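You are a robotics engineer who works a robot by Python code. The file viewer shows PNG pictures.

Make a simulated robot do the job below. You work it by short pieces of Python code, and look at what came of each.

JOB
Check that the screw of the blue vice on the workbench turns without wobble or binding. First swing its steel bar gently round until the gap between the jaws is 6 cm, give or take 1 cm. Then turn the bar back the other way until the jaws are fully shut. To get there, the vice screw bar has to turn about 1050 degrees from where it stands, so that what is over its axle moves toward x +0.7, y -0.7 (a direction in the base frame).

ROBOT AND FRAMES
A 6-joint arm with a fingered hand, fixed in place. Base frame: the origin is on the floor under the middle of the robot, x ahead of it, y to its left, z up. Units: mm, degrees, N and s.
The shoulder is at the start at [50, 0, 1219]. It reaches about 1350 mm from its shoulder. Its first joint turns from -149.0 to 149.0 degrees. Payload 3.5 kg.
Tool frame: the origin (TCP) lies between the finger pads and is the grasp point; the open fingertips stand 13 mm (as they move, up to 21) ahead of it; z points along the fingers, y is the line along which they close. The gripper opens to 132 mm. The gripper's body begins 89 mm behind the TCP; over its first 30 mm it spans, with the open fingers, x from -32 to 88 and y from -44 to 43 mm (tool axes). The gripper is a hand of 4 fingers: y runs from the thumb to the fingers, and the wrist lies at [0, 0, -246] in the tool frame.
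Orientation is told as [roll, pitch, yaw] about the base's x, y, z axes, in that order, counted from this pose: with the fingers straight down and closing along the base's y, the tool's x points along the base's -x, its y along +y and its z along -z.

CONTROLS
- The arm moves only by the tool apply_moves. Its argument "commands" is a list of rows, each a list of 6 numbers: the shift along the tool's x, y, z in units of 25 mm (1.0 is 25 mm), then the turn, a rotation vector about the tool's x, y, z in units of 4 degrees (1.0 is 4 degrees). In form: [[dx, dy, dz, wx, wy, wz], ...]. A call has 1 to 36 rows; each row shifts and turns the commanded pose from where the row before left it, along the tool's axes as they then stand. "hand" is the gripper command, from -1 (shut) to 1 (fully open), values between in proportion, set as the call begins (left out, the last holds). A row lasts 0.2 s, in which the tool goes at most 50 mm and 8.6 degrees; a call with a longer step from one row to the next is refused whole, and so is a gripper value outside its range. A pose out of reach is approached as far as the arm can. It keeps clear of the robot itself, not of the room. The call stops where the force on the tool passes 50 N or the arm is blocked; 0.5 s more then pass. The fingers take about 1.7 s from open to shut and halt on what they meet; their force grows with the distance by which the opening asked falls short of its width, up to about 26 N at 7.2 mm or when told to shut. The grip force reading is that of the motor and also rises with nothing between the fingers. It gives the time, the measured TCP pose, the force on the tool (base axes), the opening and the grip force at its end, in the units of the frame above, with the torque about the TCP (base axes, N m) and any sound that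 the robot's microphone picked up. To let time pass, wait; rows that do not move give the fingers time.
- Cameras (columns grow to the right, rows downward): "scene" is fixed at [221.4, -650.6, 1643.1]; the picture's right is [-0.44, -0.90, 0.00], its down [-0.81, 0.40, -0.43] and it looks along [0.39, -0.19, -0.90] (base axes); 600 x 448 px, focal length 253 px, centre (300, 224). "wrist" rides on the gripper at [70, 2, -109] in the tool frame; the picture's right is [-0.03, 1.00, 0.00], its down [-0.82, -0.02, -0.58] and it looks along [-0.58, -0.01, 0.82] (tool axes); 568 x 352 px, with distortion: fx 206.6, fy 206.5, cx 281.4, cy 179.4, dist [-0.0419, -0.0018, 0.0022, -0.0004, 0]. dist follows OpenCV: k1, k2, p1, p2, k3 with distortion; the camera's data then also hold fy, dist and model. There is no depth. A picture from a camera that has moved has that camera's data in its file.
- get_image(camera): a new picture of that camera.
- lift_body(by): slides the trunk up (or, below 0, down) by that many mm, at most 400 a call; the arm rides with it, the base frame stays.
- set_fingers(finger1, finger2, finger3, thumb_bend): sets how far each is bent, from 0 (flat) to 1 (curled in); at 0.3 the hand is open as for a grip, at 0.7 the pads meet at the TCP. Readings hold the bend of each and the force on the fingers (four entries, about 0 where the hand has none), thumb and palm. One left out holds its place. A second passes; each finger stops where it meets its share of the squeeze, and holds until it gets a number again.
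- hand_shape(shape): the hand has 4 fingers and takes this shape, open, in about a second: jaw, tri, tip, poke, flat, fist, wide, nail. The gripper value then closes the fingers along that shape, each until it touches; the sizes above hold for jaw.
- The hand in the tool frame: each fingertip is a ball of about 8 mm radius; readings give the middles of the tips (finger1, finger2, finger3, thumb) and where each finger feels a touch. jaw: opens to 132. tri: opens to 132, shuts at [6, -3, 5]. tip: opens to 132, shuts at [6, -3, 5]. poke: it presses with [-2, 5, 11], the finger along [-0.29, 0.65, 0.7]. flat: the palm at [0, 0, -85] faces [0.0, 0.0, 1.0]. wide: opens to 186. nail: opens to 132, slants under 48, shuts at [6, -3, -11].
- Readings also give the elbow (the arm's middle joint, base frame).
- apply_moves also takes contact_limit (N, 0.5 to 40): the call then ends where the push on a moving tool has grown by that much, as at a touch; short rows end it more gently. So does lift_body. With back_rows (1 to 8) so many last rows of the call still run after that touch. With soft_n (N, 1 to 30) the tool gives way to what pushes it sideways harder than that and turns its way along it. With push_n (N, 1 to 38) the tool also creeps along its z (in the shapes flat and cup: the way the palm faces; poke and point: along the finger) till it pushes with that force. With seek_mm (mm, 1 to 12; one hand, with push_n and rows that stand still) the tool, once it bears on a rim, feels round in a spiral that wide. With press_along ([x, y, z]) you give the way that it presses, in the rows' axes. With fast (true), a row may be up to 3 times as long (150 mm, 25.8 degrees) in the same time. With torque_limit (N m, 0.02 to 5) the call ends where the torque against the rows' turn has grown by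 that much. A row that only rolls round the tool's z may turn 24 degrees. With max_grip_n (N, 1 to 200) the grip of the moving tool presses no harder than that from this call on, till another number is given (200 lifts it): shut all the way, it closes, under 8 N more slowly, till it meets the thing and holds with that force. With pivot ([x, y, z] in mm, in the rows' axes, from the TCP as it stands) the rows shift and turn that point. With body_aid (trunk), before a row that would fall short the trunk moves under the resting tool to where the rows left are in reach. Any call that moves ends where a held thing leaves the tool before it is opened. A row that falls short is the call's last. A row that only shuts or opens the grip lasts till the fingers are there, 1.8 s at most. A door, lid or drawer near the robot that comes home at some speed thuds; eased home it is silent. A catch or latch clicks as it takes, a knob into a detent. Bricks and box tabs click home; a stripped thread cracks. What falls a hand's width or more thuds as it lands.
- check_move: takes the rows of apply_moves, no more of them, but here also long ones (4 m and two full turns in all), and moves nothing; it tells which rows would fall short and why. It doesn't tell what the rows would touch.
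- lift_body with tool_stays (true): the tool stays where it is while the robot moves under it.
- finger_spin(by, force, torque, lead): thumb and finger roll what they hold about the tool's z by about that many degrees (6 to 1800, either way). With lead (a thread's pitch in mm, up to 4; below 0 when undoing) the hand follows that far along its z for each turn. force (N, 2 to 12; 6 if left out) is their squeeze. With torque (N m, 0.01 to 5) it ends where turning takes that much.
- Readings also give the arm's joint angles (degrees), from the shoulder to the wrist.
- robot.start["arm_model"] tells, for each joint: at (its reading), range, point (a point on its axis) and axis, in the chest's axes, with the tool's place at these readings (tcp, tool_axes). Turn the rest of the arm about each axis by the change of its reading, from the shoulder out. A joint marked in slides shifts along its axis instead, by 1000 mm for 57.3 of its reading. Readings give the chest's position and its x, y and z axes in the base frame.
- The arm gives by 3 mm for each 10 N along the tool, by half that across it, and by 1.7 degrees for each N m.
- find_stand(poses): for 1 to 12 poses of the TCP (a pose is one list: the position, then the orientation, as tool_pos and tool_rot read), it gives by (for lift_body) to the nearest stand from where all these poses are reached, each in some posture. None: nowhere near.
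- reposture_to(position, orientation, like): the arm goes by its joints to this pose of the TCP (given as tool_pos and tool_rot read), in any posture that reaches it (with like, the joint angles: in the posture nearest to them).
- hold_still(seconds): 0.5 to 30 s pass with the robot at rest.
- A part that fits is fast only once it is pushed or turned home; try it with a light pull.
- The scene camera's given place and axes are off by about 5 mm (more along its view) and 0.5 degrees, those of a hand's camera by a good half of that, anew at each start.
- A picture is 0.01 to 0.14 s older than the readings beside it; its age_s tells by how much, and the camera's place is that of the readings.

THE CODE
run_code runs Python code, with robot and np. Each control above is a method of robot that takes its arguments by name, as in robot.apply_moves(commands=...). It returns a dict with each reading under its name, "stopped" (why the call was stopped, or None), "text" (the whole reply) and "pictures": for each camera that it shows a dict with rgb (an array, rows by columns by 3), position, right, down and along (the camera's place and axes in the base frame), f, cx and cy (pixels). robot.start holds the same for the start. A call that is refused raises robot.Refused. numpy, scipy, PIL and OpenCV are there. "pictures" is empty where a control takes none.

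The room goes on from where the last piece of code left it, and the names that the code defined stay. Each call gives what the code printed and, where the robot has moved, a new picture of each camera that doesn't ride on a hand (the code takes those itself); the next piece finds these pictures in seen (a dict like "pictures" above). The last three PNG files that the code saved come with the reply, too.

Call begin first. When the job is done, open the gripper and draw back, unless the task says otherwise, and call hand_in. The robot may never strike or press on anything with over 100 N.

Request:
begin()

```text
The code runs in /workdir/runs/start0.
time_s: 0.0
tool_pos: [910.5, -313.1, 973.7]
tool_rot: [0.0, 0.0, 0.0]
contact_force: [-0.2, -0.8, 0.1]
torque: [-0.01, 0.04, -0.01]
grip_width: 131.8
finger_force: 0.1
shape: jaw
bend: [0.3, 0.3, 0.3, 0.3]
finger forces: [0.1, 0.1, 0.0, 0.0, 0.1, 0.0]
fingertips: [[17.9, 73.5, 4.5], [-17.9, 73.8, 4.8], [-18.3, -74.3, 5.0], [18.5, -74.0, 5.5]]
joint angles: [20.0, 0.0, 11.1, 13.9, 0.0, -90.0, -110.0]
elbow: [816.1, -279.2, 1218.9]
trunk travel left (down, up): [-884.0, 86.0]
chest position: [0.1, -0.1, 1219.5]
chest axes: [[1.0, 0.0, 0.0], [0.0, 1.0, 0.0], [0.0, 0.0, 1.0]]
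at 0 s; pictures: scene
```

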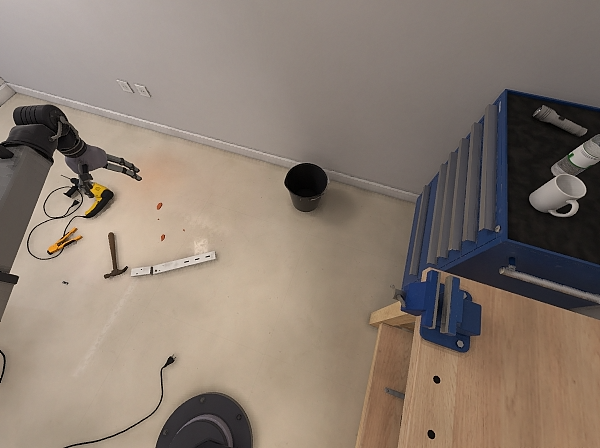

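```python
import pprint
from PIL import Image
s=robot.start
for k,v in s.items():
    if k!='pictures': print(k, v)
for k,v in s['pictures'].items():
    print(k,{a:b for a,b in v.items() if a!='rgb'})
im=Image.fromarray(s['pictures']['scene']['rgb'])
im.crop((360,240,520,380)).resize((1120,980),Image.BICUBIC).save('z.png')
w=robot.get_image(camera='wrist')
print({a:b for a,b in w['pictures']['wrist'].items() if a!='rgb'})
Image.fromarray(w['pictures']['wrist']['rgb']).resize((1136,704),Image.BICUBIC).save('w.png')
```

```text
stopped None
text time_s: 0.0
tool_pos: [910.5, -313.1, 973.7]
tool_rot: [0.0, 0.0, 0.0]
contact_force: [-0.2, -0.8, 0.1]
torque: [-0.01, 0.04, -0.01]
grip_width: 131.8
finger_force: 0.1
shape: jaw
bend: [0.3, 0.3, 0.3, 0.3]
finger forces: [0.1, 0.1, 0.0, 0.0, 0.1, 0.0]
fingertips: [[17.9, 73.5, 4.5], [-17.9, 73.8, 4.8], [-18.3, -74.3, 5.0], [18.5, -74.0, 5.5]]
joint angles: [20.0, 0.0, 11.1, 13.9, 0.0, -90.0, -110.0]
elbow: [816.1, -279.2, 1218.9]
trunk travel left (down, up): [-884.0, 86.0]
chest position: [0.1, -0.1, 1219.5]
chest axes: [[1.0, 0.0, 0.0], [0.0, 1.0, 0.0], [0.0, 0.0, 1.0]]
time_s 0.0
tool_pos [910.5, -313.1, 973.7]
tool_rot [0.0, 0.0, 0.0]
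contact_force [-0.2, -0.8, 0.1]
torque [-0.01, 0.04, -0.01]
grip_width 131.8
finger_force 0.1
shape jaw
bend [0.3, 0.3, 0.3, 0.3]
finger forces [0.1, 0.1, 0.0, 0.0, 0.1, 0.0]
fingertips [[17.9, 73.5, 4.5], [-17.9, 73.8, 4.8], [-18.3, -74.3, 5.0], [18.5, -74.0, 5.5]]
joint angles [20.0, 0.0, 11.1, 13.9, 0.0, -90.0, -110.0]
elbow [816.1, -279.2, 1218.9]
trunk travel left (down, up) [-884.0, 86.0]
chest position [0.1, -0.1, 1219.5]
chest axes [[1.0, 0.0, 0.0], [0.0, 1.0, 0.0], [0.0, 0.0, 1.0]]
arm_model {'at': [19.99, 0.0, 11.05, 13.89, -0.01, -90.0, -109.98], 'range': [[-147.0, 147.0], [0.0, 0.0], [0.0, 18.0], [0.0, 18.0], [-164.0, 164.0], [-115.0, 115.0], [-172.0, 172.0]], 'point': [[50.0, 0.0, -110.0], [50.0, 0.0, 0.0], [569.6, -189.0, 0.0], [816.2, -278.7, 0.0], [816.2, -278.7, 0.0], [910.2, -312.8, 0.0], [910.2, -312.8, -65.0]], 'axis': [[0.0, 0.0, -1.0], [0.0, 0.0, 0.0], [0.9398, -0.3418, 0.0], [0.9398, -0.3418, 0.0], [0.9398, -0.3418, 0.0], [-0.3418, -0.9398, 0.0001], [-0.0001, -0.0001, -1.0]], 'slides': [False, False, True, True, False, False, False], 'tcp': [910.2, -312.9, -246.4], 'tool_axes': [[-1.0, 0.0001, 0.0001], [0.0001, 1.0, -0.0001], [-0.0001, -0.0001, -1.0]]}
scene {'position': array([ 221.4, -650.6, 1643.1]), 'right': array([-0.4398, -0.8981,  0.    ]), 'down': array([-0.8103,  0.3968, -0.4312]), 'along': array([ 0.3872, -0.1896, -0.9023]), 'f': 252.9, 'cx': 300.0, 'cy': 224.0, 'age_s': 0.023}
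wrist {'position': array([ 840.7, -310.3, 1081.5]), 'right': array([2.530e-02, 9.997e-01, 2.000e-04]), 'down': array([ 0.816 , -0.0208,  0.5777]), 'along': array([ 0.5776, -0.0145, -0.8162]), 'f': 206.6, 'cx': 281.4, 'cy': 179.4, 'fy': 206.5, 'dist': array([-0.0419, -0.0018,  0.0022, -0.0004,  0.    ]), 'model': 'radial', 'age_s': 0.042}
{'position': array([ 840.7, -310.3, 1081.5]), 'right': array([2.530e-02, 9.997e-01, 2.000e-04]), 'down': array([ 0.816 , -0.0208,  0.5777]), 'along': array([ 0.5776, -0.0145, -0.8162]), 'f': 206.6, 'cx': 281.4, 'cy': 179.4, 'fy': 206.5, 'dist': array([-0.0419, -0.0018,  0.0022, -0.0004,  0.    ]), 'model': 'radial', 'age_s': 0.042}
at 0 s; pictures: z.png, w.png
```

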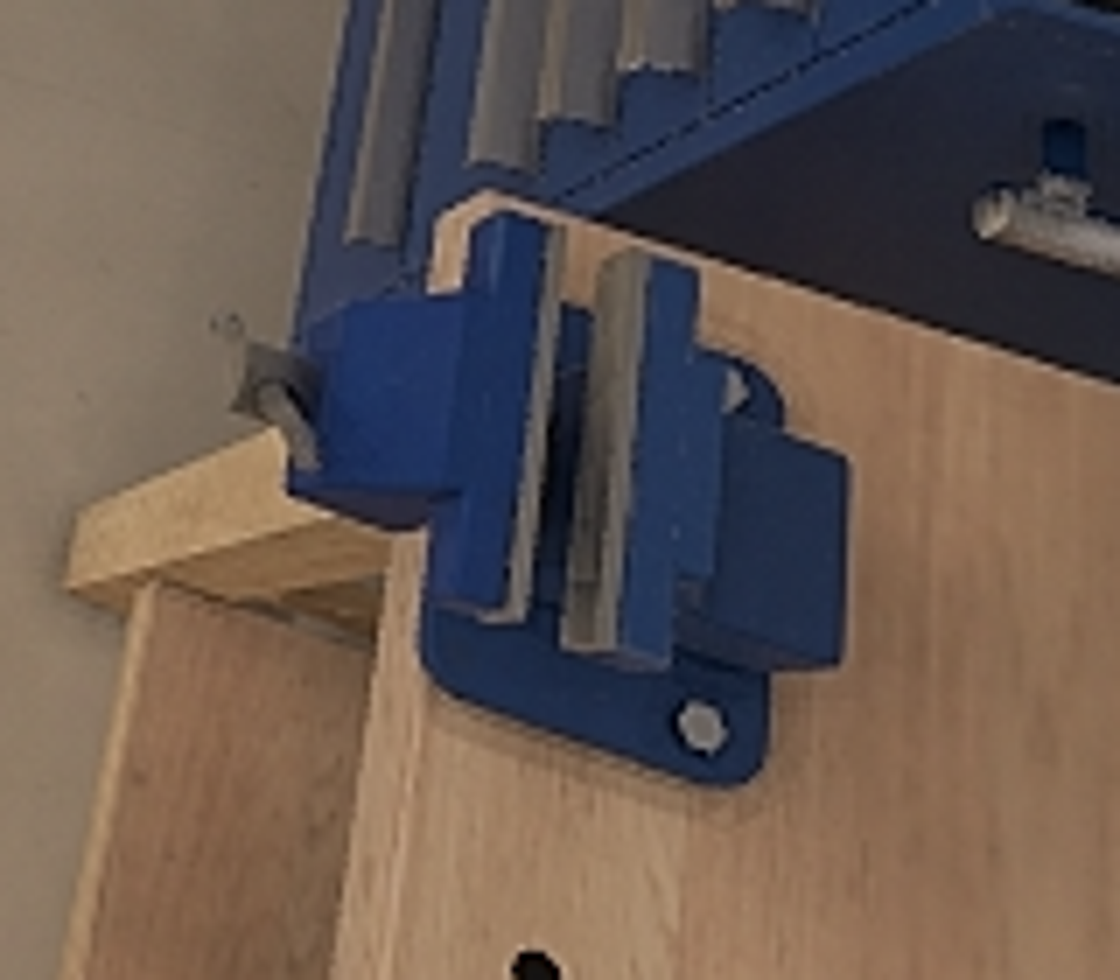

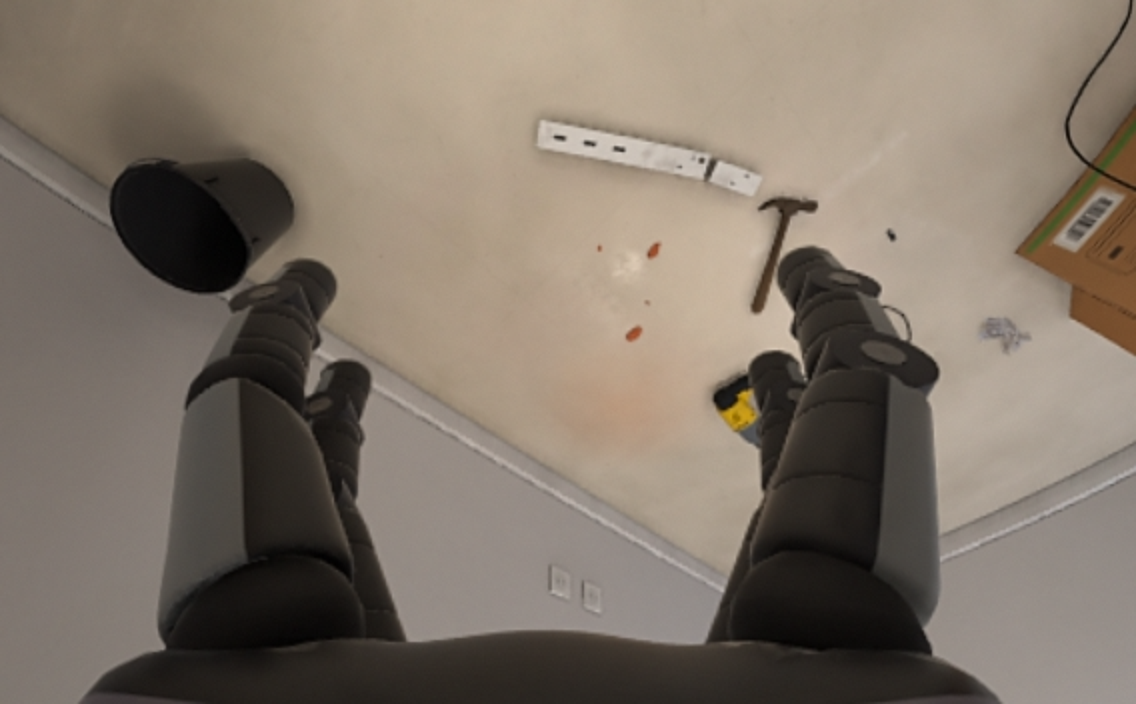

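```python
from scipy.spatial.transform import Rotation as Rot
import cv2
R0=np.diag([-1.,1,-1])
def rpy2R(r): return Rot.from_euler('xyz',r,degrees=True).as_matrix()@R0
def R2rpy(R): return Rot.from_matrix(R@R0.T).as_euler('xyz',degrees=True)
last=dict(robot.start)
cmdP=np.array(last['tool_pos']); cmdR=rpy2R(last['tool_rot'])
def rows_between(P0,Ra,P1,Rb,step=30,astep=6,n=None):
    P0=np.array(P0,float);P1=np.array(P1,float)
    rv=Rot.from_matrix(Ra.T@Rb).as_rotvec()
    if n is None: n=max(1,int(np.ceil(max(np.linalg.norm(P1-P0)/step,np.degrees(np.linalg.norm(rv))/astep))))
    rows=[];R=Ra.copy()
    for i in range(n):
        d=R.T@((P1-P0)/n)
        rows.append(list(d/25)+list(np.degrees(rv)/n/4))
        R=R@Rot.from_rotvec(rv/n).as_matrix()
    return rows
def brief(r):
    print('t',r['time_s'],'stop',r['stopped'],'pos',r['tool_pos'],'rot',r['tool_rot'],'F',r['contact_force'],'T',r['torque'],'J',r['joint angles'],'chest',r['chest position'][2])
def frame(z,xhint):
    z=np.array(z,float);z/=np.linalg.norm(z)
    x=np.array(xhint,float);x-=z*(x@z);x/=np.linalg.norm(x)
    return np.column_stack([x,np.cross(z,x),z])
Rv=frame([-0.7,-0.7,0],[0,0,1])
print(R2rpy(Rv))
Pv=np.array([430,-730,1030.])
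rows=rows_between(cmdP,cmdR,Pv,Rv)
print(len(rows))
r=robot.check_move(commands=rows); print(r['text'])
print(robot.find_stand(poses=[list(Pv)+list(R2rpy(Rv))])['text'])
```

```text
solution.py:74: UserWarning: Gimbal lock detected. Setting third angle to zero since it is not possible to uniquely determine all angles.
[-45.  90.   0.]
22
would fall short: row 2, 4, 5, 6, 7, 8, 9, 10, 11, 12, 13, 14, 15, 16, 17, 18, 19, 20, 21, 22 (row 2: the arm can't take that pose from this posture; short by 30.0 mm and 4.0 degrees; no clear posture reaches the last pose from here; with body_aid the robot looks for a place from which the rows are in reach)
fingertips at the last pose, as now bent (base frame): [[374.0, -681.0, 1047.0], [374.0, -681.0, 1011.0], [479.0, -786.0, 1011.0], [479.0, -786.0, 1047.0]]
by: None
at 0 s; pictures: scene
```

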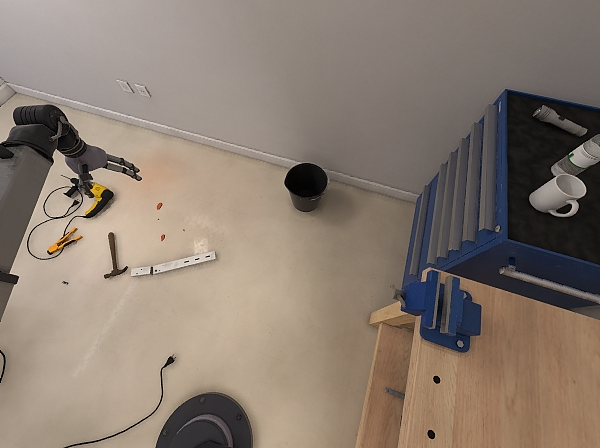

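```python
import warnings; warnings.filterwarnings('ignore')
from scipy.optimize import least_squares
AM=robot.start['arm_model']
def fk(q,cz):
    T=np.eye(4)
    for i in range(7):
        d=q[i]-AM['at'][i]; a=np.array(AM['axis'][i]); p=np.array(AM['point'][i])
        M=np.eye(4)
        if np.linalg.norm(a)<0.5: continue
        a=a/np.linalg.norm(a)
        if AM['slides'][i]: M[:3,3]=a*d*1000/57.3
        else:
            Rm=Rot.from_rotvec(a*np.radians(d)).as_matrix(); M[:3,:3]=Rm; M[:3,3]=p-Rm@p
        T=T@M
    P=T[:3,:3]@np.array(AM['tcp'])+T[:3,3]+[0,0,cz]
    return P,T[:3,:3]@np.array(AM['tool_axes']).T
def ik(P,R):
    W=np.array(P)-246.4*R[:,2]
    th=np.degrees(np.arctan2(W[1],W[0]-50)); r=np.hypot(W[1],W[0]-50)
    ext=24.94+(r-915.3)*57.3/1000
    sols=[]
    for q5 in(-120,-40,40,120):
      for q6 in(-80,80):
        for q7 in(-120,0,120):
            f=lambda x:Rot.from_matrix(fk([-th,0,ext/2,ext/2,*x],0)[1].T@R).as_rotvec()
            o=least_squares(f,[q5,q6,q7])
            if o.cost<1e-8:
                x=(o.x+180)%360-180
                if not any(np.abs(x-s).max()<1 for s in sols): sols.append(x)
    return dict(j1=round(-th,1),r=round(r),ext=round(ext,1),cz=round(W[2]),wrist=[s.round(1).tolist() for s in sols])
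print(ik(Pv,Rv))
for xh in ([0,0,1],[0,0,-1],[1,-1,0],[-1,1,0]):
  for P in ([430,-730,1030.],[300,-860,930]):
    R=frame([-0.7,-0.7,-0.02],xh)
    print(xh,P,ik(P,R), robot.find_stand(poses=[list(P)+list(R2rpy(R))])['text'])
```

```text
{'j1': np.float64(45.1), 'r': 785, 'ext': np.float64(17.5), 'cz': 1030, 'wrist': [[-90.0, -89.9, -180.0], [90.0, 89.9, 0.0]]}
[0, 0, 1] [430, -730, 1030.0] {'j1': np.float64(45.1), 'r': 785, 'ext': np.float64(17.5), 'cz': 1035, 'wrist': [[-88.8, -89.9, 180.0], [91.2, 89.9, -0.0]]} by: None
[0, 0, 1] [300, -860, 930] {'j1': np.float64(58.3), 'r': 806, 'ext': np.float64(18.7), 'cz': 935, 'wrist': [[-88.8, -76.7, 179.7], [91.2, 76.7, -0.3]]} by: None
[0, 0, -1] [430, -730, 1030.0] {'j1': np.float64(45.1), 'r': 785, 'ext': np.float64(17.5), 'cz': 1035, 'wrist': [[-88.8, -89.9, -0.0], [91.2, 89.9, 180.0]]} by: None
[0, 0, -1] [300, -860, 930] {'j1': np.float64(58.3), 'r': 806, 'ext': np.float64(18.7), 'cz': 935, 'wrist': [[-88.8, -76.7, -0.3], [91.2, 76.7, 179.7]]} by: None
[1, -1, 0] [430, -730, 1030.0] {'j1': np.float64(45.1), 'r': 785, 'ext': np.float64(17.5), 'cz': 1035, 'wrist': [[-88.8, -89.9, 90.0], [91.2, 89.9, -90.0]]} by: None
[1, -1, 0] [300, -860, 930] {'j1': np.float64(58.3), 'r': 806, 'ext': np.float64(18.7), 'cz': 935, 'wrist': [[-88.8, -76.7, 89.7], [91.2, 76.7, -90.3]]} by: None
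[-1, 1, 0] [430, -730, 1030.0] {'j1': np.float64(45.1), 'r': 785, 'ext': np.float64(17.5), 'cz': 1035, 'wrist': [[-88.8, -89.9, -90.0], [91.2, 89.9, 90.0]]} by: None
[-1, 1, 0] [300, -860, 930] {'j1': np.float64(58.3), 'r': 806, 'ext': np.float64(18.7), 'cz': 935, 'wrist': [[-88.8, -76.7, -90.3], [91.2, 76.7, 89.7]]} by: None
at 0 s; pictures: scene
```

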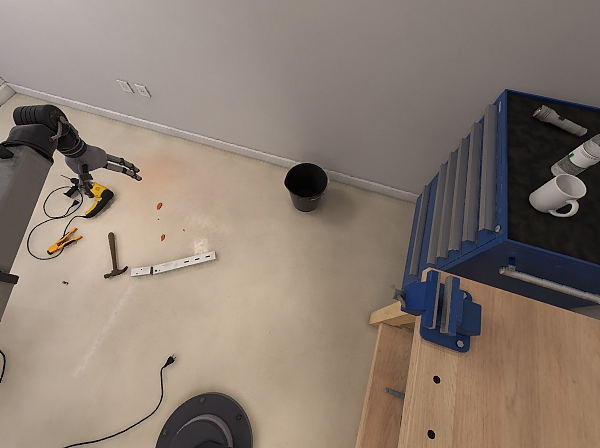

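```python
for p in ([910.5,-313.1,973.7,0,0,0],[910.5,-313.1,873.7,0,0,0],[600,-600,973.7,0,0,0],[600,-600,873.7,0,0,-45],[600,-600,873.7,-45,0,-45],[600,-600,873.7,-80,0,-45],[600,-600,873.7,0,45,45],[600,-600,873.7,0,80,45],[430,-730,1030,0,80,45],[430,-730,1030,0,60,45],[430,-730,1030,-80,0,-45]):
    r=robot.find_stand(poses=[p]); R=rpy2R(p[3:])
    print(p,R[:,2].round(2),R[:,0].round(2),r['text'],ik(p[:3],R))
print(r.keys())
```

```text
[910.5, -313.1, 973.7, 0, 0, 0] [ 0.  0. -1.] [-1.  0.  0.] by: 0.0 {'j1': np.float64(20.0), 'r': 916, 'ext': np.float64(25.0), 'cz': 1220, 'wrist': [[-0.0, -90.0, -110.0], [180.0, 90.0, 70.0]]}
[910.5, -313.1, 873.7, 0, 0, 0] [ 0.  0. -1.] [-1.  0.  0.] by: -100.0 {'j1': np.float64(20.0), 'r': 916, 'ext': np.float64(25.0), 'cz': 1120, 'wrist': [[-0.0, -90.0, -110.0], [180.0, 90.0, 70.0]]}
[600, -600, 973.7, 0, 0, 0] [ 0.  0. -1.] [-1.  0.  0.] by: 0.0 {'j1': np.float64(47.5), 'r': 814, 'ext': np.float64(19.1), 'cz': 1220, 'wrist': [[-0.0, -90.0, -137.5], [180.0, 90.0, 42.5]]}
[600, -600, 873.7, 0, 0, -45] [ 0.  0. -1.] [-0.71  0.71  0.  ] by: -100.0 {'j1': np.float64(47.5), 'r': 814, 'ext': np.float64(19.1), 'cz': 1120, 'wrist': [[-0.0, -90.0, -92.5], [180.0, 90.0, 87.5]]}
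[600, -600, 873.7, -45, 0, -45] [-0.5  -0.5  -0.71] [-0.71  0.71 -0.  ] by: None {'j1': np.float64(35.3), 'r': 825, 'ext': np.float64(19.8), 'cz': 1048, 'wrist': [[-44.6, -96.8, -83.1], [135.4, 96.8, 96.9]]}
[600, -600, 873.7, -80, 0, -45] [-0.7  -0.7  -0.17] [-0.71  0.71  0.  ] by: None {'j1': np.float64(30.7), 'r': 839, 'ext': np.float64(20.6), 'cz': 916, 'wrist': [[-79.7, -104.1, -87.5], [100.3, 104.1, 92.5]]}
[600, -600, 873.7, 0, 45, 45] [-0.5  -0.5  -0.71] [-0.5  -0.5   0.71] by: None {'j1': np.float64(35.3), 'r': 825, 'ext': np.float64(19.8), 'cz': 1048, 'wrist': [[-44.6, -96.8, -173.1], [135.4, 96.8, 6.9]]}
[600, -600, 873.7, 0, 80, 45] [-0.7  -0.7  -0.17] [-0.12 -0.12  0.98] by: None {'j1': np.float64(30.7), 'r': 839, 'ext': np.float64(20.6), 'cz': 916, 'wrist': [[-79.7, -104.1, -177.5], [100.3, 104.1, 2.5]]}
[430, -730, 1030, 0, 80, 45] [-0.7  -0.7  -0.17] [-0.12 -0.12  0.98] by: None {'j1': np.float64(45.4), 'r': 785, 'ext': np.float64(17.5), 'cz': 1073, 'wrist': [[-80.0, -89.7, 179.9], [100.0, 89.7, -0.1]]}
[430, -730, 1030, 0, 60, 45] [-0.61 -0.61 -0.5 ] [-0.35 -0.35  0.87] by: None {'j1': np.float64(47.5), 'r': 786, 'ext': np.float64(17.5), 'cz': 1153, 'wrist': [[-60.0, -87.8, 178.8], [120.0, 87.9, -1.2]]}
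[430, -730, 1030, -80, 0, -45] [-0.7  -0.7  -0.17] [-0.71  0.71  0.  ] by: None {'j1': np.float64(45.4), 'r': 785, 'ext': np.float64(17.5), 'cz': 1073, 'wrist': [[-80.0, -89.7, -90.1], [100.0, 89.7, 89.9]]}
dict_keys(['stopped', 'text', 'by', 'pictures'])
at 0 s; pictures: scene
```

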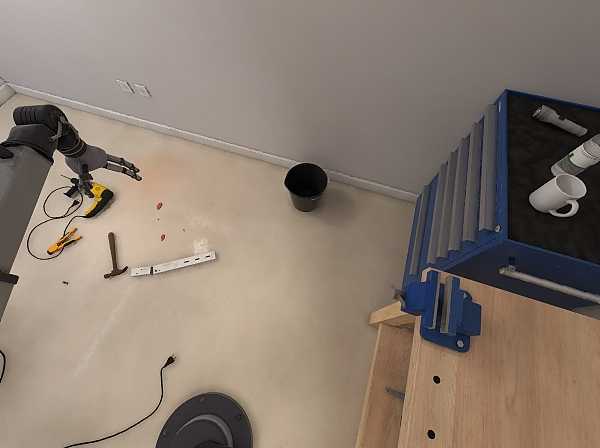

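```python
print(robot.check_move(commands=[[0,0,0.2,0,0,0]]*20)['text'])
print(robot.check_move(commands=[[0,0,-0.2,0,0,0]]*20)['text'])
print(robot.check_move(commands=[[0,0,4,0,0,0]])['text'])
for z in range(973,860,-10):
    print(z,robot.find_stand(poses=[[600,-600,z,0,0,-45]])['text'],end=' | ')
```

```text
would fall short: row 1, 2, 3, 4, 5, 6, 7, 8, 9, 10, 11, 12, 13, 14, 15, 16, 17, 18, 19, 20 (row 1: the arm can't take that pose from this posture; short by 5.0 mm and 0.0 degrees; the last pose is in reach with the trunk moved by -100.0 mm; with body_aid the robot looks for a place from which the rows are in reach)
fingertips at the last pose, as now bent (base frame): [[892.0, -239.0, 868.0], [928.0, -239.0, 868.0], [928.0, -387.0, 868.0], [892.0, -387.0, 868.0]]
would fall short: row 1, 2, 3, 4, 5, 6, 7, 8, 9, 10, 11, 12, 13, 14, 15, 16, 17, 18, 19, 20 (row 1: the arm can't take that pose from this posture; short by 5.0 mm and 0.0 degrees; no clear posture reaches the last pose from here; with body_aid the robot looks for a place from which the rows are in reach)
fingertips at the last pose, as now bent (base frame): [[892.0, -239.0, 1068.0], [928.0, -239.0, 1068.0], [928.0, -387.0, 1068.0], [892.0, -387.0, 1068.0]]
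would fall short: row 1 (row 1: the arm can't take that pose from this posture; short by 99.0 mm and 0.0 degrees; the last pose is in reach with the trunk moved by -100.0 mm; with body_aid the robot looks for a place from which the rows are in reach)
fingertips at the last pose, as now bent (base frame): [[892.0, -239.0, 868.0], [928.0, -239.0, 868.0], [928.0, -387.0, 868.0], [892.0, -387.0, 868.0]]
973 by: 0.0 | 963 by: None | 953 by: None | 943 by: None | 933 by: None | 923 by: None | 913 by: None | 903 by: None | 893 by: None | 883 by: None | 873 by: -100.0 | 863 by: None |
at 0 s; pictures: scene
```

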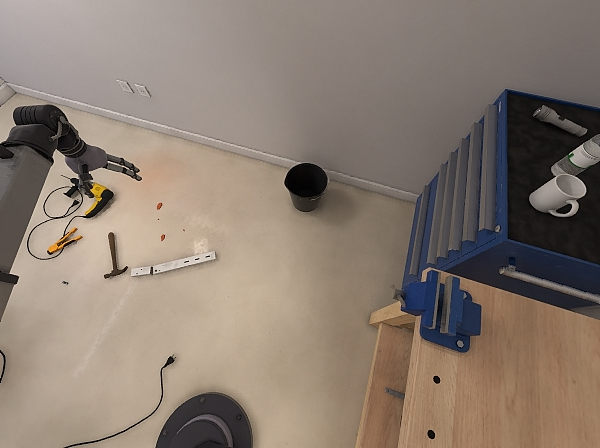

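```python
r=robot.apply_moves(commands=[[0,0,0.2,0,0,0]]*6); print(r['text'])
```

```text
time_s: 0.3
tool_pos: [910.4, -313.3, 973.7]
tool_rot: [0.0, 0.0, 0.0]
contact_force: [-0.7, -0.7, 1.0]
torque: [0.0, 0.01, -0.02]
grip_width: 131.8
finger_force: 0.0
shape: jaw
bend: [0.3, 0.3, 0.3, 0.3]
finger forces: [0.0, 0.0, 0.1, 0.0, 0.0, 0.1]
fingertips: [[17.9, 73.5, 4.5], [-17.9, 73.8, 4.8], [-18.3, -74.3, 5.0], [18.5, -74.0, 5.5]]
joint angles: [20.0, 0.0, 11.1, 13.9, 0.0, -90.0, -110.0]
elbow: [816.1, -279.2, 1218.9]
out of reach, approached as far as the arm can: row 1 (row 1: the arm can't take that pose from this posture; short by 5.0 mm and 0.0 degrees)
joints allow a turn about the tool's z of: [280.0, -60.0]
trunk travel left (down, up): [-884.0, 86.0]
chest position: [0.1, -0.1, 1219.5]
chest axes: [[1.0, 0.0, 0.0], [0.0, 1.0, 0.0], [0.0, 0.0, 1.0]]
at 0 s; pictures: scene
```

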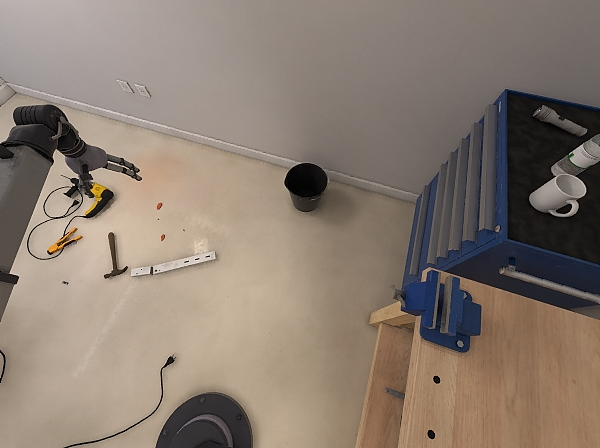

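```python
last=r
def cur():
    return np.array(last['tool_pos']),rpy2R(last['tool_rot'])
q=[25,0,9,9,95,80,0]
P,R=fk(q,1219.5); print(P,R2rpy(R),R.round(2))
try:
    last=robot.reposture_to(position=list(map(float,P)),orientation=list(map(float,R2rpy(R))),like=q); print(last['text'])
except robot.Refused as e: print('refused',e)
```

```text
[ 706.51085435 -572.82097429 1198.39947909] [-9.99669583 84.99419535 65.01071234] [[-0.04 -0.97 -0.26]
 [-0.08  0.26 -0.96]
 [ 1.   -0.02 -0.09]]
time_s: 5.2
tool_pos: [706.0, -574.0, 1197.5]
tool_rot: [-12.2, 85.1, 62.9]
contact_force: [0.4, -0.1, 0.2]
torque: [-0.01, -0.04, 0.0]
grip_width: 131.8
finger_force: 0.0
shape: jaw
bend: [0.3, 0.3, 0.3, 0.3]
finger forces: [0.1, 0.0, 0.0, 0.1, 0.1, 0.0]
fingertips: [[17.9, 73.5, 4.5], [-17.9, 73.8, 4.8], [-18.3, -74.3, 5.0], [18.5, -74.0, 5.5]]
joint angles: [25.0, 0.0, 7.8, 10.2, 94.8, 79.9, 0.2]
elbow: [678.3, -294.5, 1218.3]
trunk travel left (down, up): [-884.0, 86.0]
chest position: [0.1, -0.2, 1219.0]
chest axes: [[1.0, 0.0, 0.0], [0.0, 1.0, 0.0001], [0.0, -0.0001, 1.0]]
at 5 s; pictures: scene
```

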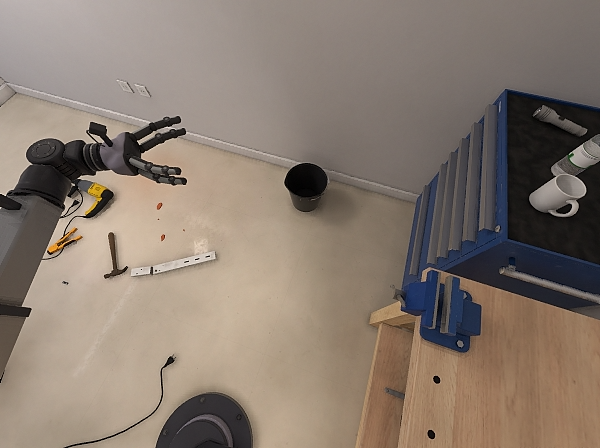

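```python
LW=246.4
cmdP,cmdR=P.copy(),R.copy()
def poses2rows(poses,P0=None,Ra=None):
    P0=cmdP if P0 is None else P0; Ra=cmdR if Ra is None else Ra
    rows=[]
    for P1,Rb in poses:
        rows.append([float(v) for v in list(Ra.T@(P1-P0)/25)+list(np.degrees(Rot.from_matrix(Ra.T@Rb).as_rotvec())/4)])
        P0,Ra=P1,Rb
    return rows
def wpath(Wxy,Rb,step=25,astep=5,n=None):
    W0=cmdP-LW*cmdR[:,2]; W1=np.array([Wxy[0],Wxy[1],W0[2]])
    rv=Rot.from_matrix(cmdR.T@Rb).as_rotvec()
    if n is None: n=max(1,int(np.ceil(max(np.linalg.norm(W1+LW*Rb[:,2]-cmdP)/step,np.degrees(np.linalg.norm(rv))/astep))))
    out=[]
    for i in range(1,n+1):
        Ri=cmdR@Rot.from_rotvec(rv*i/n).as_matrix()
        out.append((W0+(W1-W0)*i/n+LW*Ri[:,2],Ri))
    return out
def run(poses,verbose=True,**kw):
    global last,cmdP,cmdR
    for i in range(0,len(poses),36):
        ch=poses[i:i+36]
        last=robot.apply_moves(commands=poses2rows(ch),**kw)
        if verbose: brief(last)
        if last['stopped'] or 'out of reach' in last['text']:
            print(last['text']); cmdP,cmdR=cur(); return False
        cmdP,cmdR=ch[-1][0].copy(),ch[-1][1].copy()
    return True
def lift(by,**kw):
    global last,cmdP,cmdR
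    last=robot.lift_body(by=float(by),**kw); brief(last)
    if last['stopped']: cmdP,cmdR=cur()
    else: cmdP=cmdP+[0,0,by]
shots={}
def shot(name,cam='wrist',scale=2,crop=None):
    p=robot.get_image(camera=cam)['pictures'][cam]; shots[name]=p
    im=Image.fromarray(p['rgb'])
    if crop: im=im.crop(crop)
    im.resize((im.width*scale,im.height*scale),Image.BICUBIC).save(name+'.png'); return p
ps=wpath((580,-580),Rv)
print(robot.check_move(commands=poses2rows(ps))['text'])
run(ps); print(cmdP)
shot('w1')
```

```text
every row is in reach
fingertips at the last pose, as now bent (base frame): [[350.0, -705.0, 1238.0], [350.0, -705.0, 1202.0], [454.0, -810.0, 1202.0], [454.0, -810.0, 1238.0]]
t 8.6 stop None pos [405.7, -751.3, 1220.4] rot [-41.1, 89.9, 3.8] F [-0.5, 0.4, 0.5] T [-0.01, -0.01, 0.0] J [47.5, 0.0, 7.6, 9.8, 90.1, 87.5, 0.1] chest 1220.4
[ 405.76888874 -754.23111211 1219.57310297]
at 9 s; pictures: scene, w1.png
```

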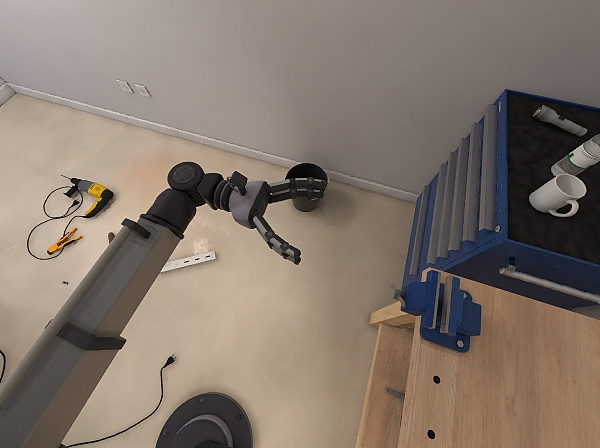

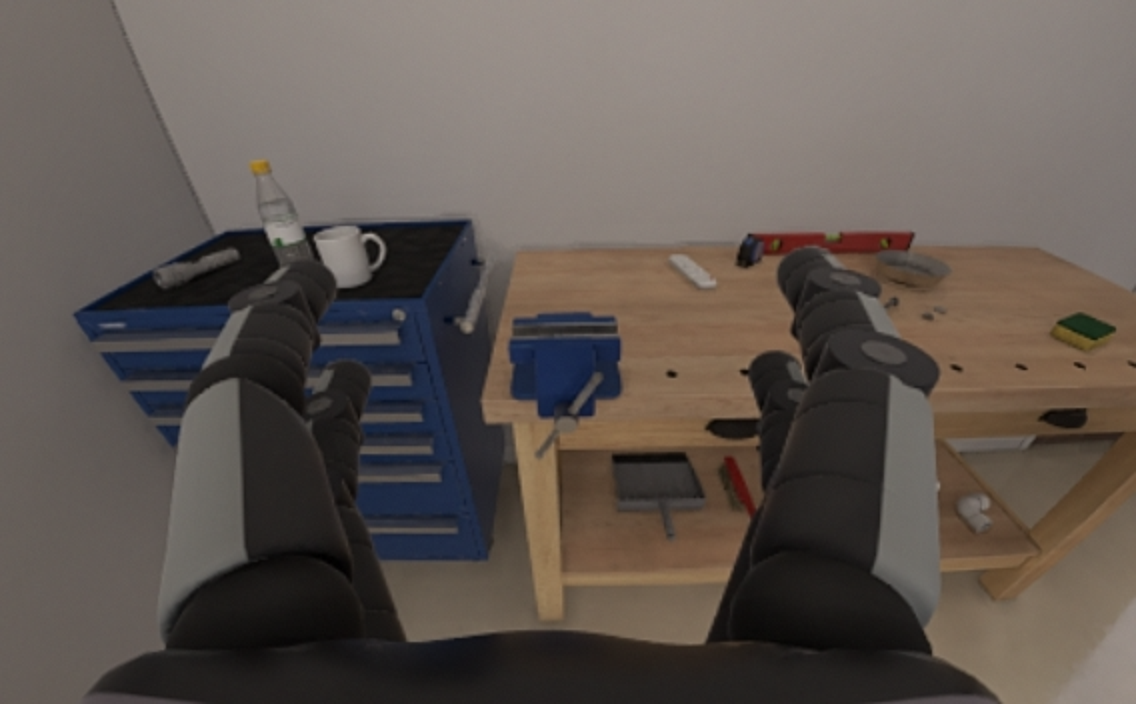

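```python
def ray(p,u,v):
    if 'dist' in p:
        K=np.array([[p['f'],0,p['cx']],[0,p['fy'],p['cy']],[0,0,1]])
        x,y=cv2.undistortPoints(np.array([[[u,v]]],float),K,np.array(p['dist']))[0,0]
    else: x,y=(u-p['cx'])/p['f'],(v-p['cy'])/p['f']
    d=x*np.array(p['right'])+y*np.array(p['down'])+np.array(p['along'])
    return np.array(p['position']),d/np.linalg.norm(d)
def proj(p,X):
    X=np.atleast_2d(X)-p['position']
    c=np.column_stack([X@p['right'],X@p['down'],X@p['along']])
    if 'dist' in p:
        K=np.array([[p['f'],0,p['cx']],[0,p['fy'],p['cy']],[0,0,1]])
        return cv2.projectPoints(c,np.zeros(3),np.zeros(3),K,np.array(p['dist']))[0][:,0]
    return np.column_stack([c[:,0]/c[:,2]*p['f']+p['cx'],c[:,1]/c[:,2]*p['f']+p['cy']])
def tri(*obs):
    A=np.zeros((3,3));b=np.zeros(3);rs=[ray(*o) for o in obs]
    for o,d in rs:
        M=np.eye(3)-np.outer(d,d);A+=M;b+=M@o
    X=np.linalg.solve(A,b)
    return X.round(1),[round(float(np.linalg.norm(np.cross(X-o,d))),1) for o,d in rs]
sc0=robot.start['pictures']['scene']
print('hub',tri((sc0,394,293),(shots['w1'],283.5,212)))
print('upper end',tri((sc0,404,306),(shots['w1'],299,188)))
print('lower end',tri((sc0,392,286),(shots['w1'],270,227)))
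lift(-170)
shot('w2')
```

```text
hub (array([ 222.9, -940.6,  928.2]), [1.0, 1.0])
upper end (array([ 186.6, -920.7,  992. ]), [1.3, 1.3])
lower end (array([ 243.1, -973.5,  864.4]), [0.9, 0.9])
t 11.0 stop None pos [406.0, -753.9, 1050.3] rot [-89.4, 89.9, -44.3] F [0.6, 0.1, -0.2] T [0.0, 0.01, 0.01] J [47.5, 0.0, 7.6, 9.8, 90.0, 87.5, 0.1] chest 1049.6
at 11 s; pictures: scene, w2.png
```

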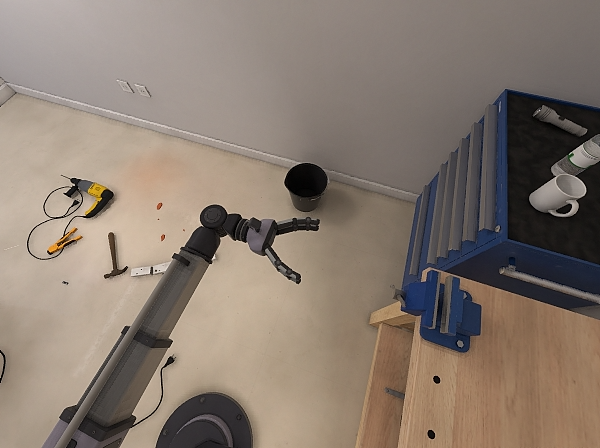

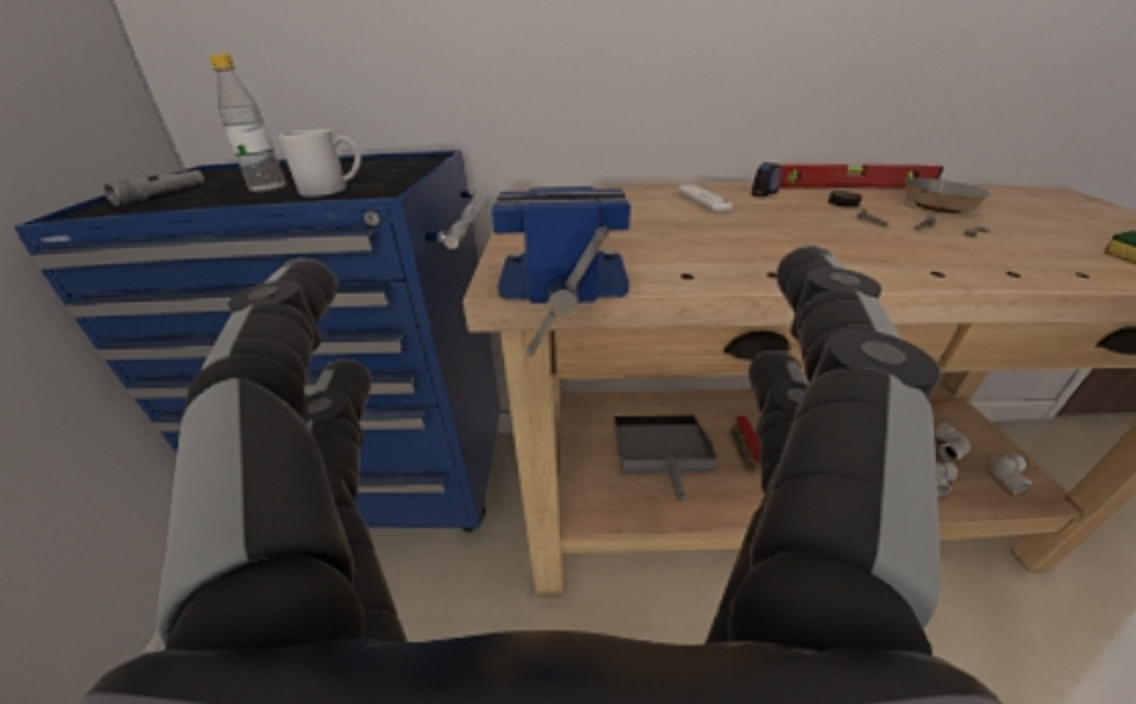

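```python
ax=np.array([1,1,0])/2**.5   # out of the vice
sd=np.array([-1,1,0])/2**.5  # to the right seen from the front
up=np.array([0,0,1.])
H=np.array([223,-941,928.])
W=H+ax*(LW+120)
run(wpath(W[:2],Rv)); robot.hold_still(seconds=0.5); shot('w3',scale=3,crop=(130,20,440,320))
Rl=frame(-ax*np.cos(.5)+sd*np.sin(.5),up)
W=H-Rl[:,2]*(LW+130)
ps=wpath(W[:2],Rl); print(robot.check_move(commands=poses2rows(ps))['text'])
run(ps); robot.hold_still(seconds=0.5); shot('w4',scale=3,crop=(130,20,440,320))
```

```text
t 12.6 stop None pos [307.1, -855.9, 1048.4] rot [-40.4, 89.9, 4.6] F [-0.1, 0.2, -0.3] T [0.01, -0.02, -0.02] J [57.7, 0.0, 8.2, 10.4, 90.1, 77.3, 0.0] chest 1049.6
every row is in reach
fingertips at the last pose, as now bent (base frame): [[322.0, -834.0, 1068.0], [322.0, -834.0, 1032.0], [364.0, -976.0, 1032.0], [364.0, -976.0, 1068.0]]
t 14.8 stop None pos [348.3, -902.5, 1050.3] rot [178.5, 89.7, -165.3] F [-0.2, 0.2, 0.1] T [0.01, 0.01, -0.02] J [57.4, 0.0, 13.6, 15.7, 89.6, 106.4, -0.1] chest 1048.9
at 15 s; pictures: scene, w3.png, w4.png
```

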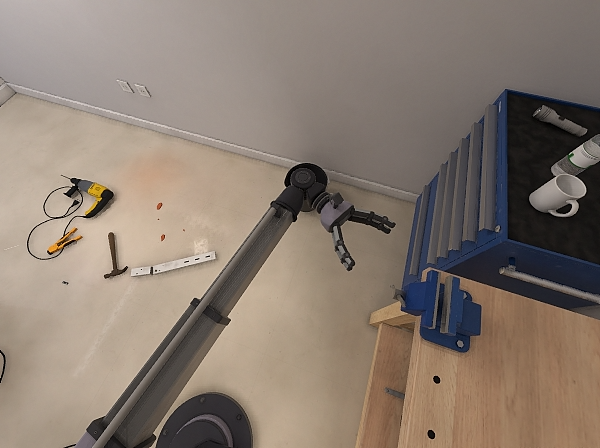

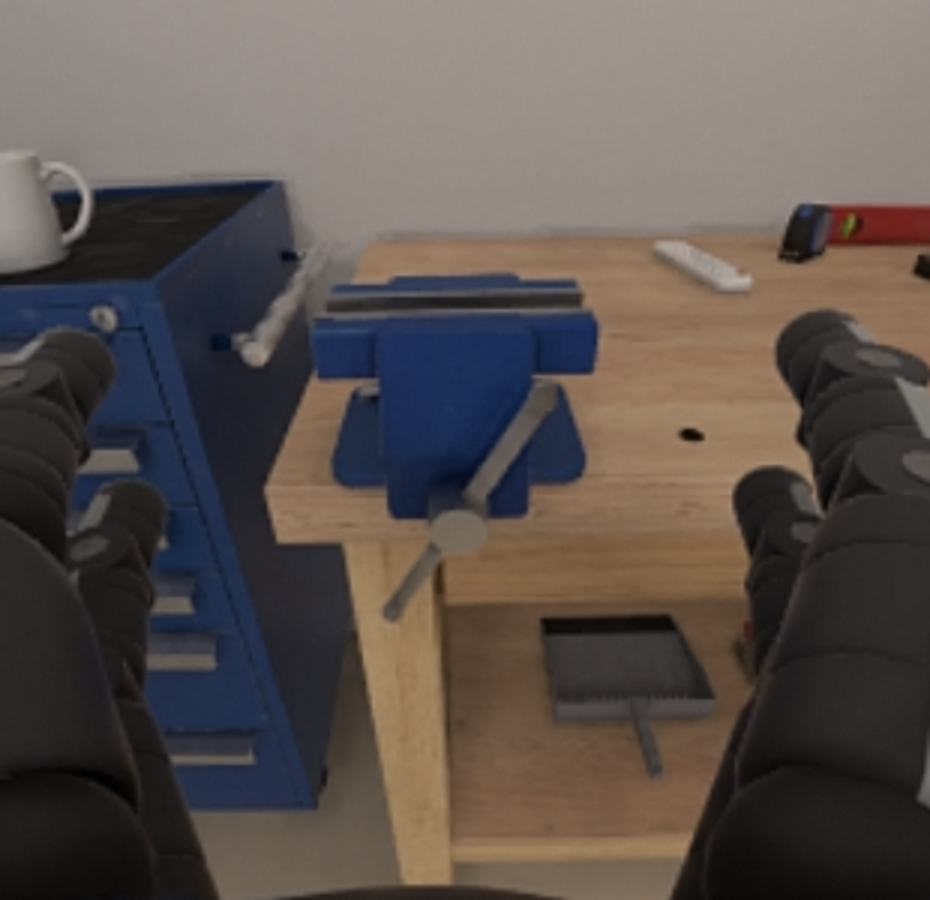

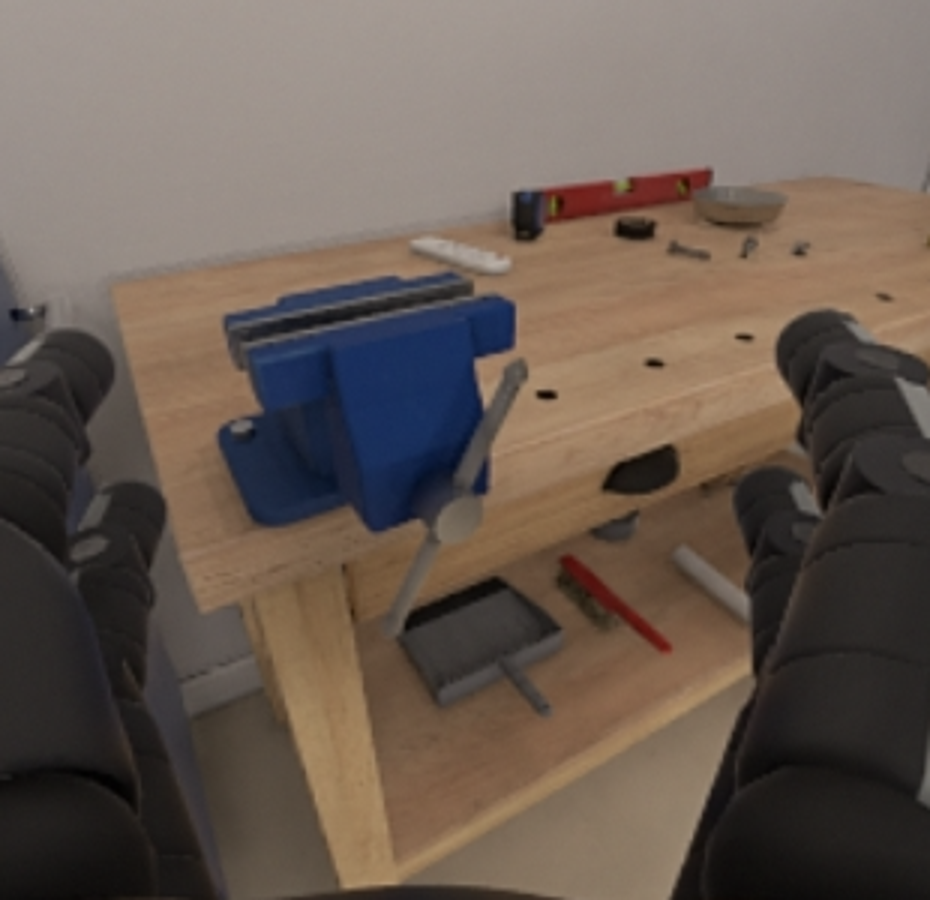

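```python
Rr=frame(-ax*np.cos(.65)-sd*np.sin(.65),up)
W=H+ax*(LW+130); run(wpath(W[:2],Rv))
W=H-Rr[:,2]*(LW+140)
ps=wpath(W[:2],Rr); print(robot.check_move(commands=poses2rows(ps))['text'])
run(ps); robot.hold_still(seconds=0.5); shot('w5',scale=3,crop=(130,20,440,320))
```

```text
t 16.9 stop None pos [315.1, -846.7, 1050.4] rot [-148.4, 89.5, -103.5] F [0.7, -0.1, -0.7] T [0.02, 0.02, 0.03] J [56.8, 0.0, 8.3, 10.3, 89.6, 78.3, 0.4] chest 1048.9
every row is in reach
fingertips at the last pose, as now bent (base frame): [[168.0, -796.0, 1068.0], [168.0, -796.0, 1032.0], [315.0, -816.0, 1032.0], [315.0, -816.0, 1068.0]]
t 18.9 stop None pos [243.8, -799.4, 1049.3] rot [-169.2, 89.6, -86.8] F [0.1, 0.1, 0.5] T [0.03, 0.0, -0.02] J [67.9, 0.0, 2.4, 4.4, 89.3, 29.7, 0.7] chest 1048.9
at 19 s; pictures: scene, w5.png
```

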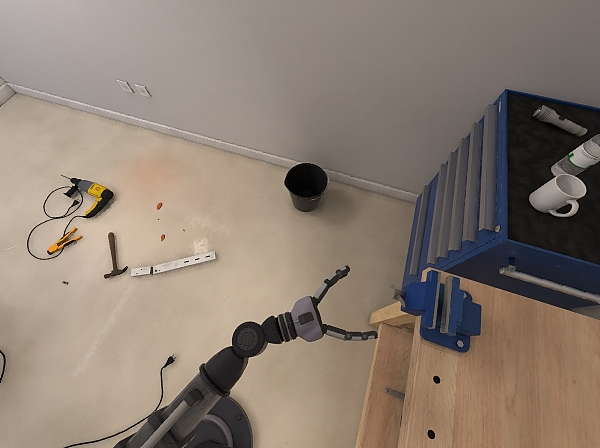

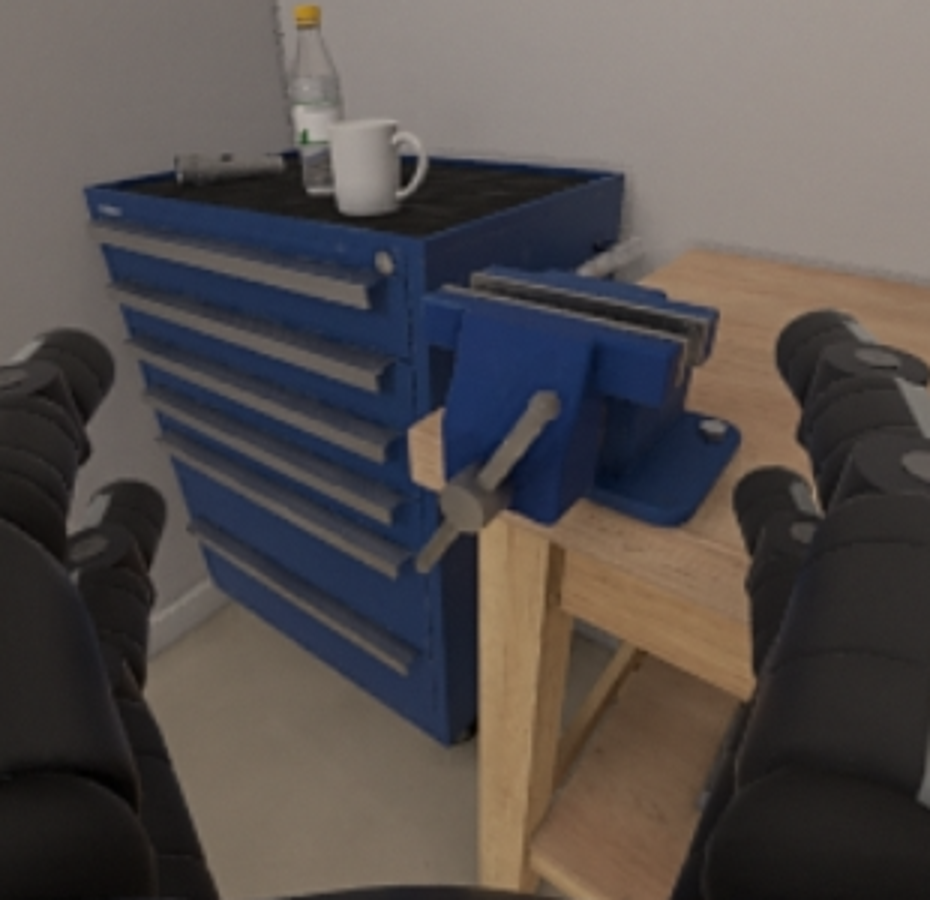

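```python
def c(n,X,Y): return (shots[n],130+(X+.5)/3-.5,20+(Y+.5)/3-.5)
def loc(X): d=np.array(X)-H; return np.array([d@ax,d@sd,d@up]).round(1)
F={'hubface':[('w3',459,531),('w4',458,520),('w5',460,508)],
'upper':[('w3',546,391),('w4',516,371),('w5',545,405)],
'lower':[('w3',392,612),('w4',394,630),('w5',424,565)],
'mjawL_top_front':[('w3',314,322),('w4',262,362),('w5',421,297)],
'mjawR_top_front':[('w3',597,317),('w4',514,303),('w5',672,350)],
'bodyR_bot':[('w3',527,516),('w4',488,491),('w5',555,521)],
'bodyL_bot':[('w3',391,518),('w4',373,531)],
'benchcorner':[('w3',266,489),('w5',408,428)],
'fjawR_back':[('w3',579,281),('w4',455,272),('w5',718,310)],
'fjawL_back':[('w3',331,285),('w4',224,316),('w5',492,265)]}
pts={}
for k,v in F.items():
    X,e=tri(*[c(*o) for o in v]); pts[k]=X; print(k,X,e,loc(X))
d=pts['mjawR_top_front']-pts['mjawL_top_front']; print(np.degrees(np.arctan2(d[1],d[0])),np.linalg.norm(d))
d=pts['upper']-pts['lower']; print(np.degrees(np.arctan2(d[1],d[0])),np.linalg.norm(d))
```

```text
hubface [ 224.  -939.1  927.6] [0.7, 1.1, 1.1] [ 2.1  0.6 -0.4]
upper [ 188.6 -919.5  994. ] [1.7, 0.8, 1.8] [-9.1 39.5 66. ]
lower [ 243.7 -972.2  861.1] [1.0, 0.3, 0.7] [ -7.4 -36.7 -66.9]
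mjawL_top_front [  231.6 -1026.5  1008.7] [3.2, 1.6, 1.6] [-54.4 -66.5  80.7]
mjawR_top_front [ 128.3 -934.6 1006.6] [1.4, 1.1, 0.4] [-62.4  71.5  78.6]
bodyR_bot [ 175.3 -936.3  912. ] [1.7, 0.5, 1.3] [-30.4  37.1 -16. ]
bodyL_bot [ 229.3 -983.9  915.3] [1.0, 1.0] [-25.9 -34.8 -12.7]
benchcorner [  242.7 -1100.4   882.3] [0.3, 0.3] [ -98.8 -126.6  -45.7]
fjawR_back [  82.  -980.1 1005.8] [1.1, 1.0, 0.5] [-127.3   72.1   77.8]
fjawL_back [  182.9 -1079.7  1006.9] [0.8, 0.5, 0.4] [-126.4  -69.7   78.9]
138.3423709023055 138.27837864250503
136.27539107743834 153.21785144035925
at 19 s; pictures: none, as the robot has not moved
```

```python
from PIL import ImageDraw
a=np.radians(45.5); ax=np.array([np.cos(a),np.sin(a),0]); sd=np.array([-np.sin(a),np.cos(a),0])
H=(pts['upper']+pts['lower'])/2; H[2]=927.6; print(H)   # bar centre
def rectify(p,z,name,a0=-150,a1=70,s0=-100,s1=100,k=5):
    A,S=np.meshgrid(np.arange(a1,a0,-1/k),np.arange(s0,s1,1/k))
    X=H[None,:]+A.reshape(-1,1)*ax+S.reshape(-1,1)*sd; X[:,2]=z
    uv=proj(p,X).astype(np.float32).reshape(*A.shape,2)
    im=cv2.remap(p['rgb'],uv[...,0],uv[...,1],cv2.INTER_CUBIC)
    I=Image.fromarray(np.clip(im*1.4,0,255).astype(np.uint8));D=ImageDraw.Draw(I)
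    for t in range(a0,a1,10):
        x=(a1-t)*k; D.line([x,0,x,20],fill=(255,255,0)); D.text((x-8,22),str(t),fill=(255,255,0))
    if name: I.save(name)
    return A[0],S[:,0],im
A,S,im=rectify(seen['scene'],1007,'r0.png')
m=(np.abs(S)<55)
prof=im[m].mean(0)
for i in range(0,len(A),5):
    if -125<A[i]<-45: print(round(A[i]),prof[i].round().astype(int),end=' | ')
```

```text
[ 216.15 -945.85  927.6 ]
-45 [30 46 85] | -46 [29 46 84] | -47 [29 46 85] | -48 [31 48 88] | -49 [33 51 90] | -50 [34 52 91] | -51 [32 51 90] | -52 [30 48 88] | -53 [28 46 86] | -54 [27 46 85] | -55 [27 46 85] | -56 [28 46 86] | -57 [28 46 86] | -58 [28 46 85] | -59 [28 46 85] | -60 [28 46 85] | -61 [29 46 84] | -62 [29 46 83] | -63 [28 43 77] | -64 [26 39 68] | -65 [30 39 63] | -66 [47 53 69] | -67 [73 75 84] | -68 [94 92 96] | -69 [103  99  98] | -70 [106 100  97] | -71 [105  99  95] | -72 [94 89 86] | -73 [69 65 65] | -74 [43 40 43] | -75 [29 28 34] | -76 [28 29 37] | -77 [32 34 43] | -78 [34 36 47] | -79 [35 37 49] | -80 [34 37 48] | -81 [32 34 45] | -82 [30 31 41] | -83 [33 33 41] | -84 [44 43 48] | -85 [57 54 57] | -86 [66 62 62] | -87 [70 65 62] | -88 [72 66 62] | -89 [74 68 63] | -90 [76 69 64] | -91 [76 69 63] | -92 [74 67 61] | -93 [73 66 60] | -94 [79 72 65] | -95 [89 82 75] | -96 [98 91 84] | -97 [101  93  86] | -98 [100  93  87] | -99 [101  95  91] | -100 [101  97  96] | -101 [89 88 92] | -102 [66 68 79] | -103 [45 52 68] | -104 [37 47 69] | -105 [37 50 77] | -106 [38 54 84] | -107 [38 54 86] | -108 [37 54 87] | -109 [37 54 87] | -110 [37 55 88] | -111 [37 55 88] | -112 [37 55 88] | -113 [37 55 87] | -114 [37 54 87] | -115 [37 54 87] | -116 [38 55 86] | -117 [38 55 86] | -118 [39 55 85] | -119 [40 55 83] | -120 [42 55 82] | -121 [45 56 82] | -122 [47 58 83] | -123 [49 60 84] | -124 [50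 60 83] |
at 19 s; pictures: r0.png
```

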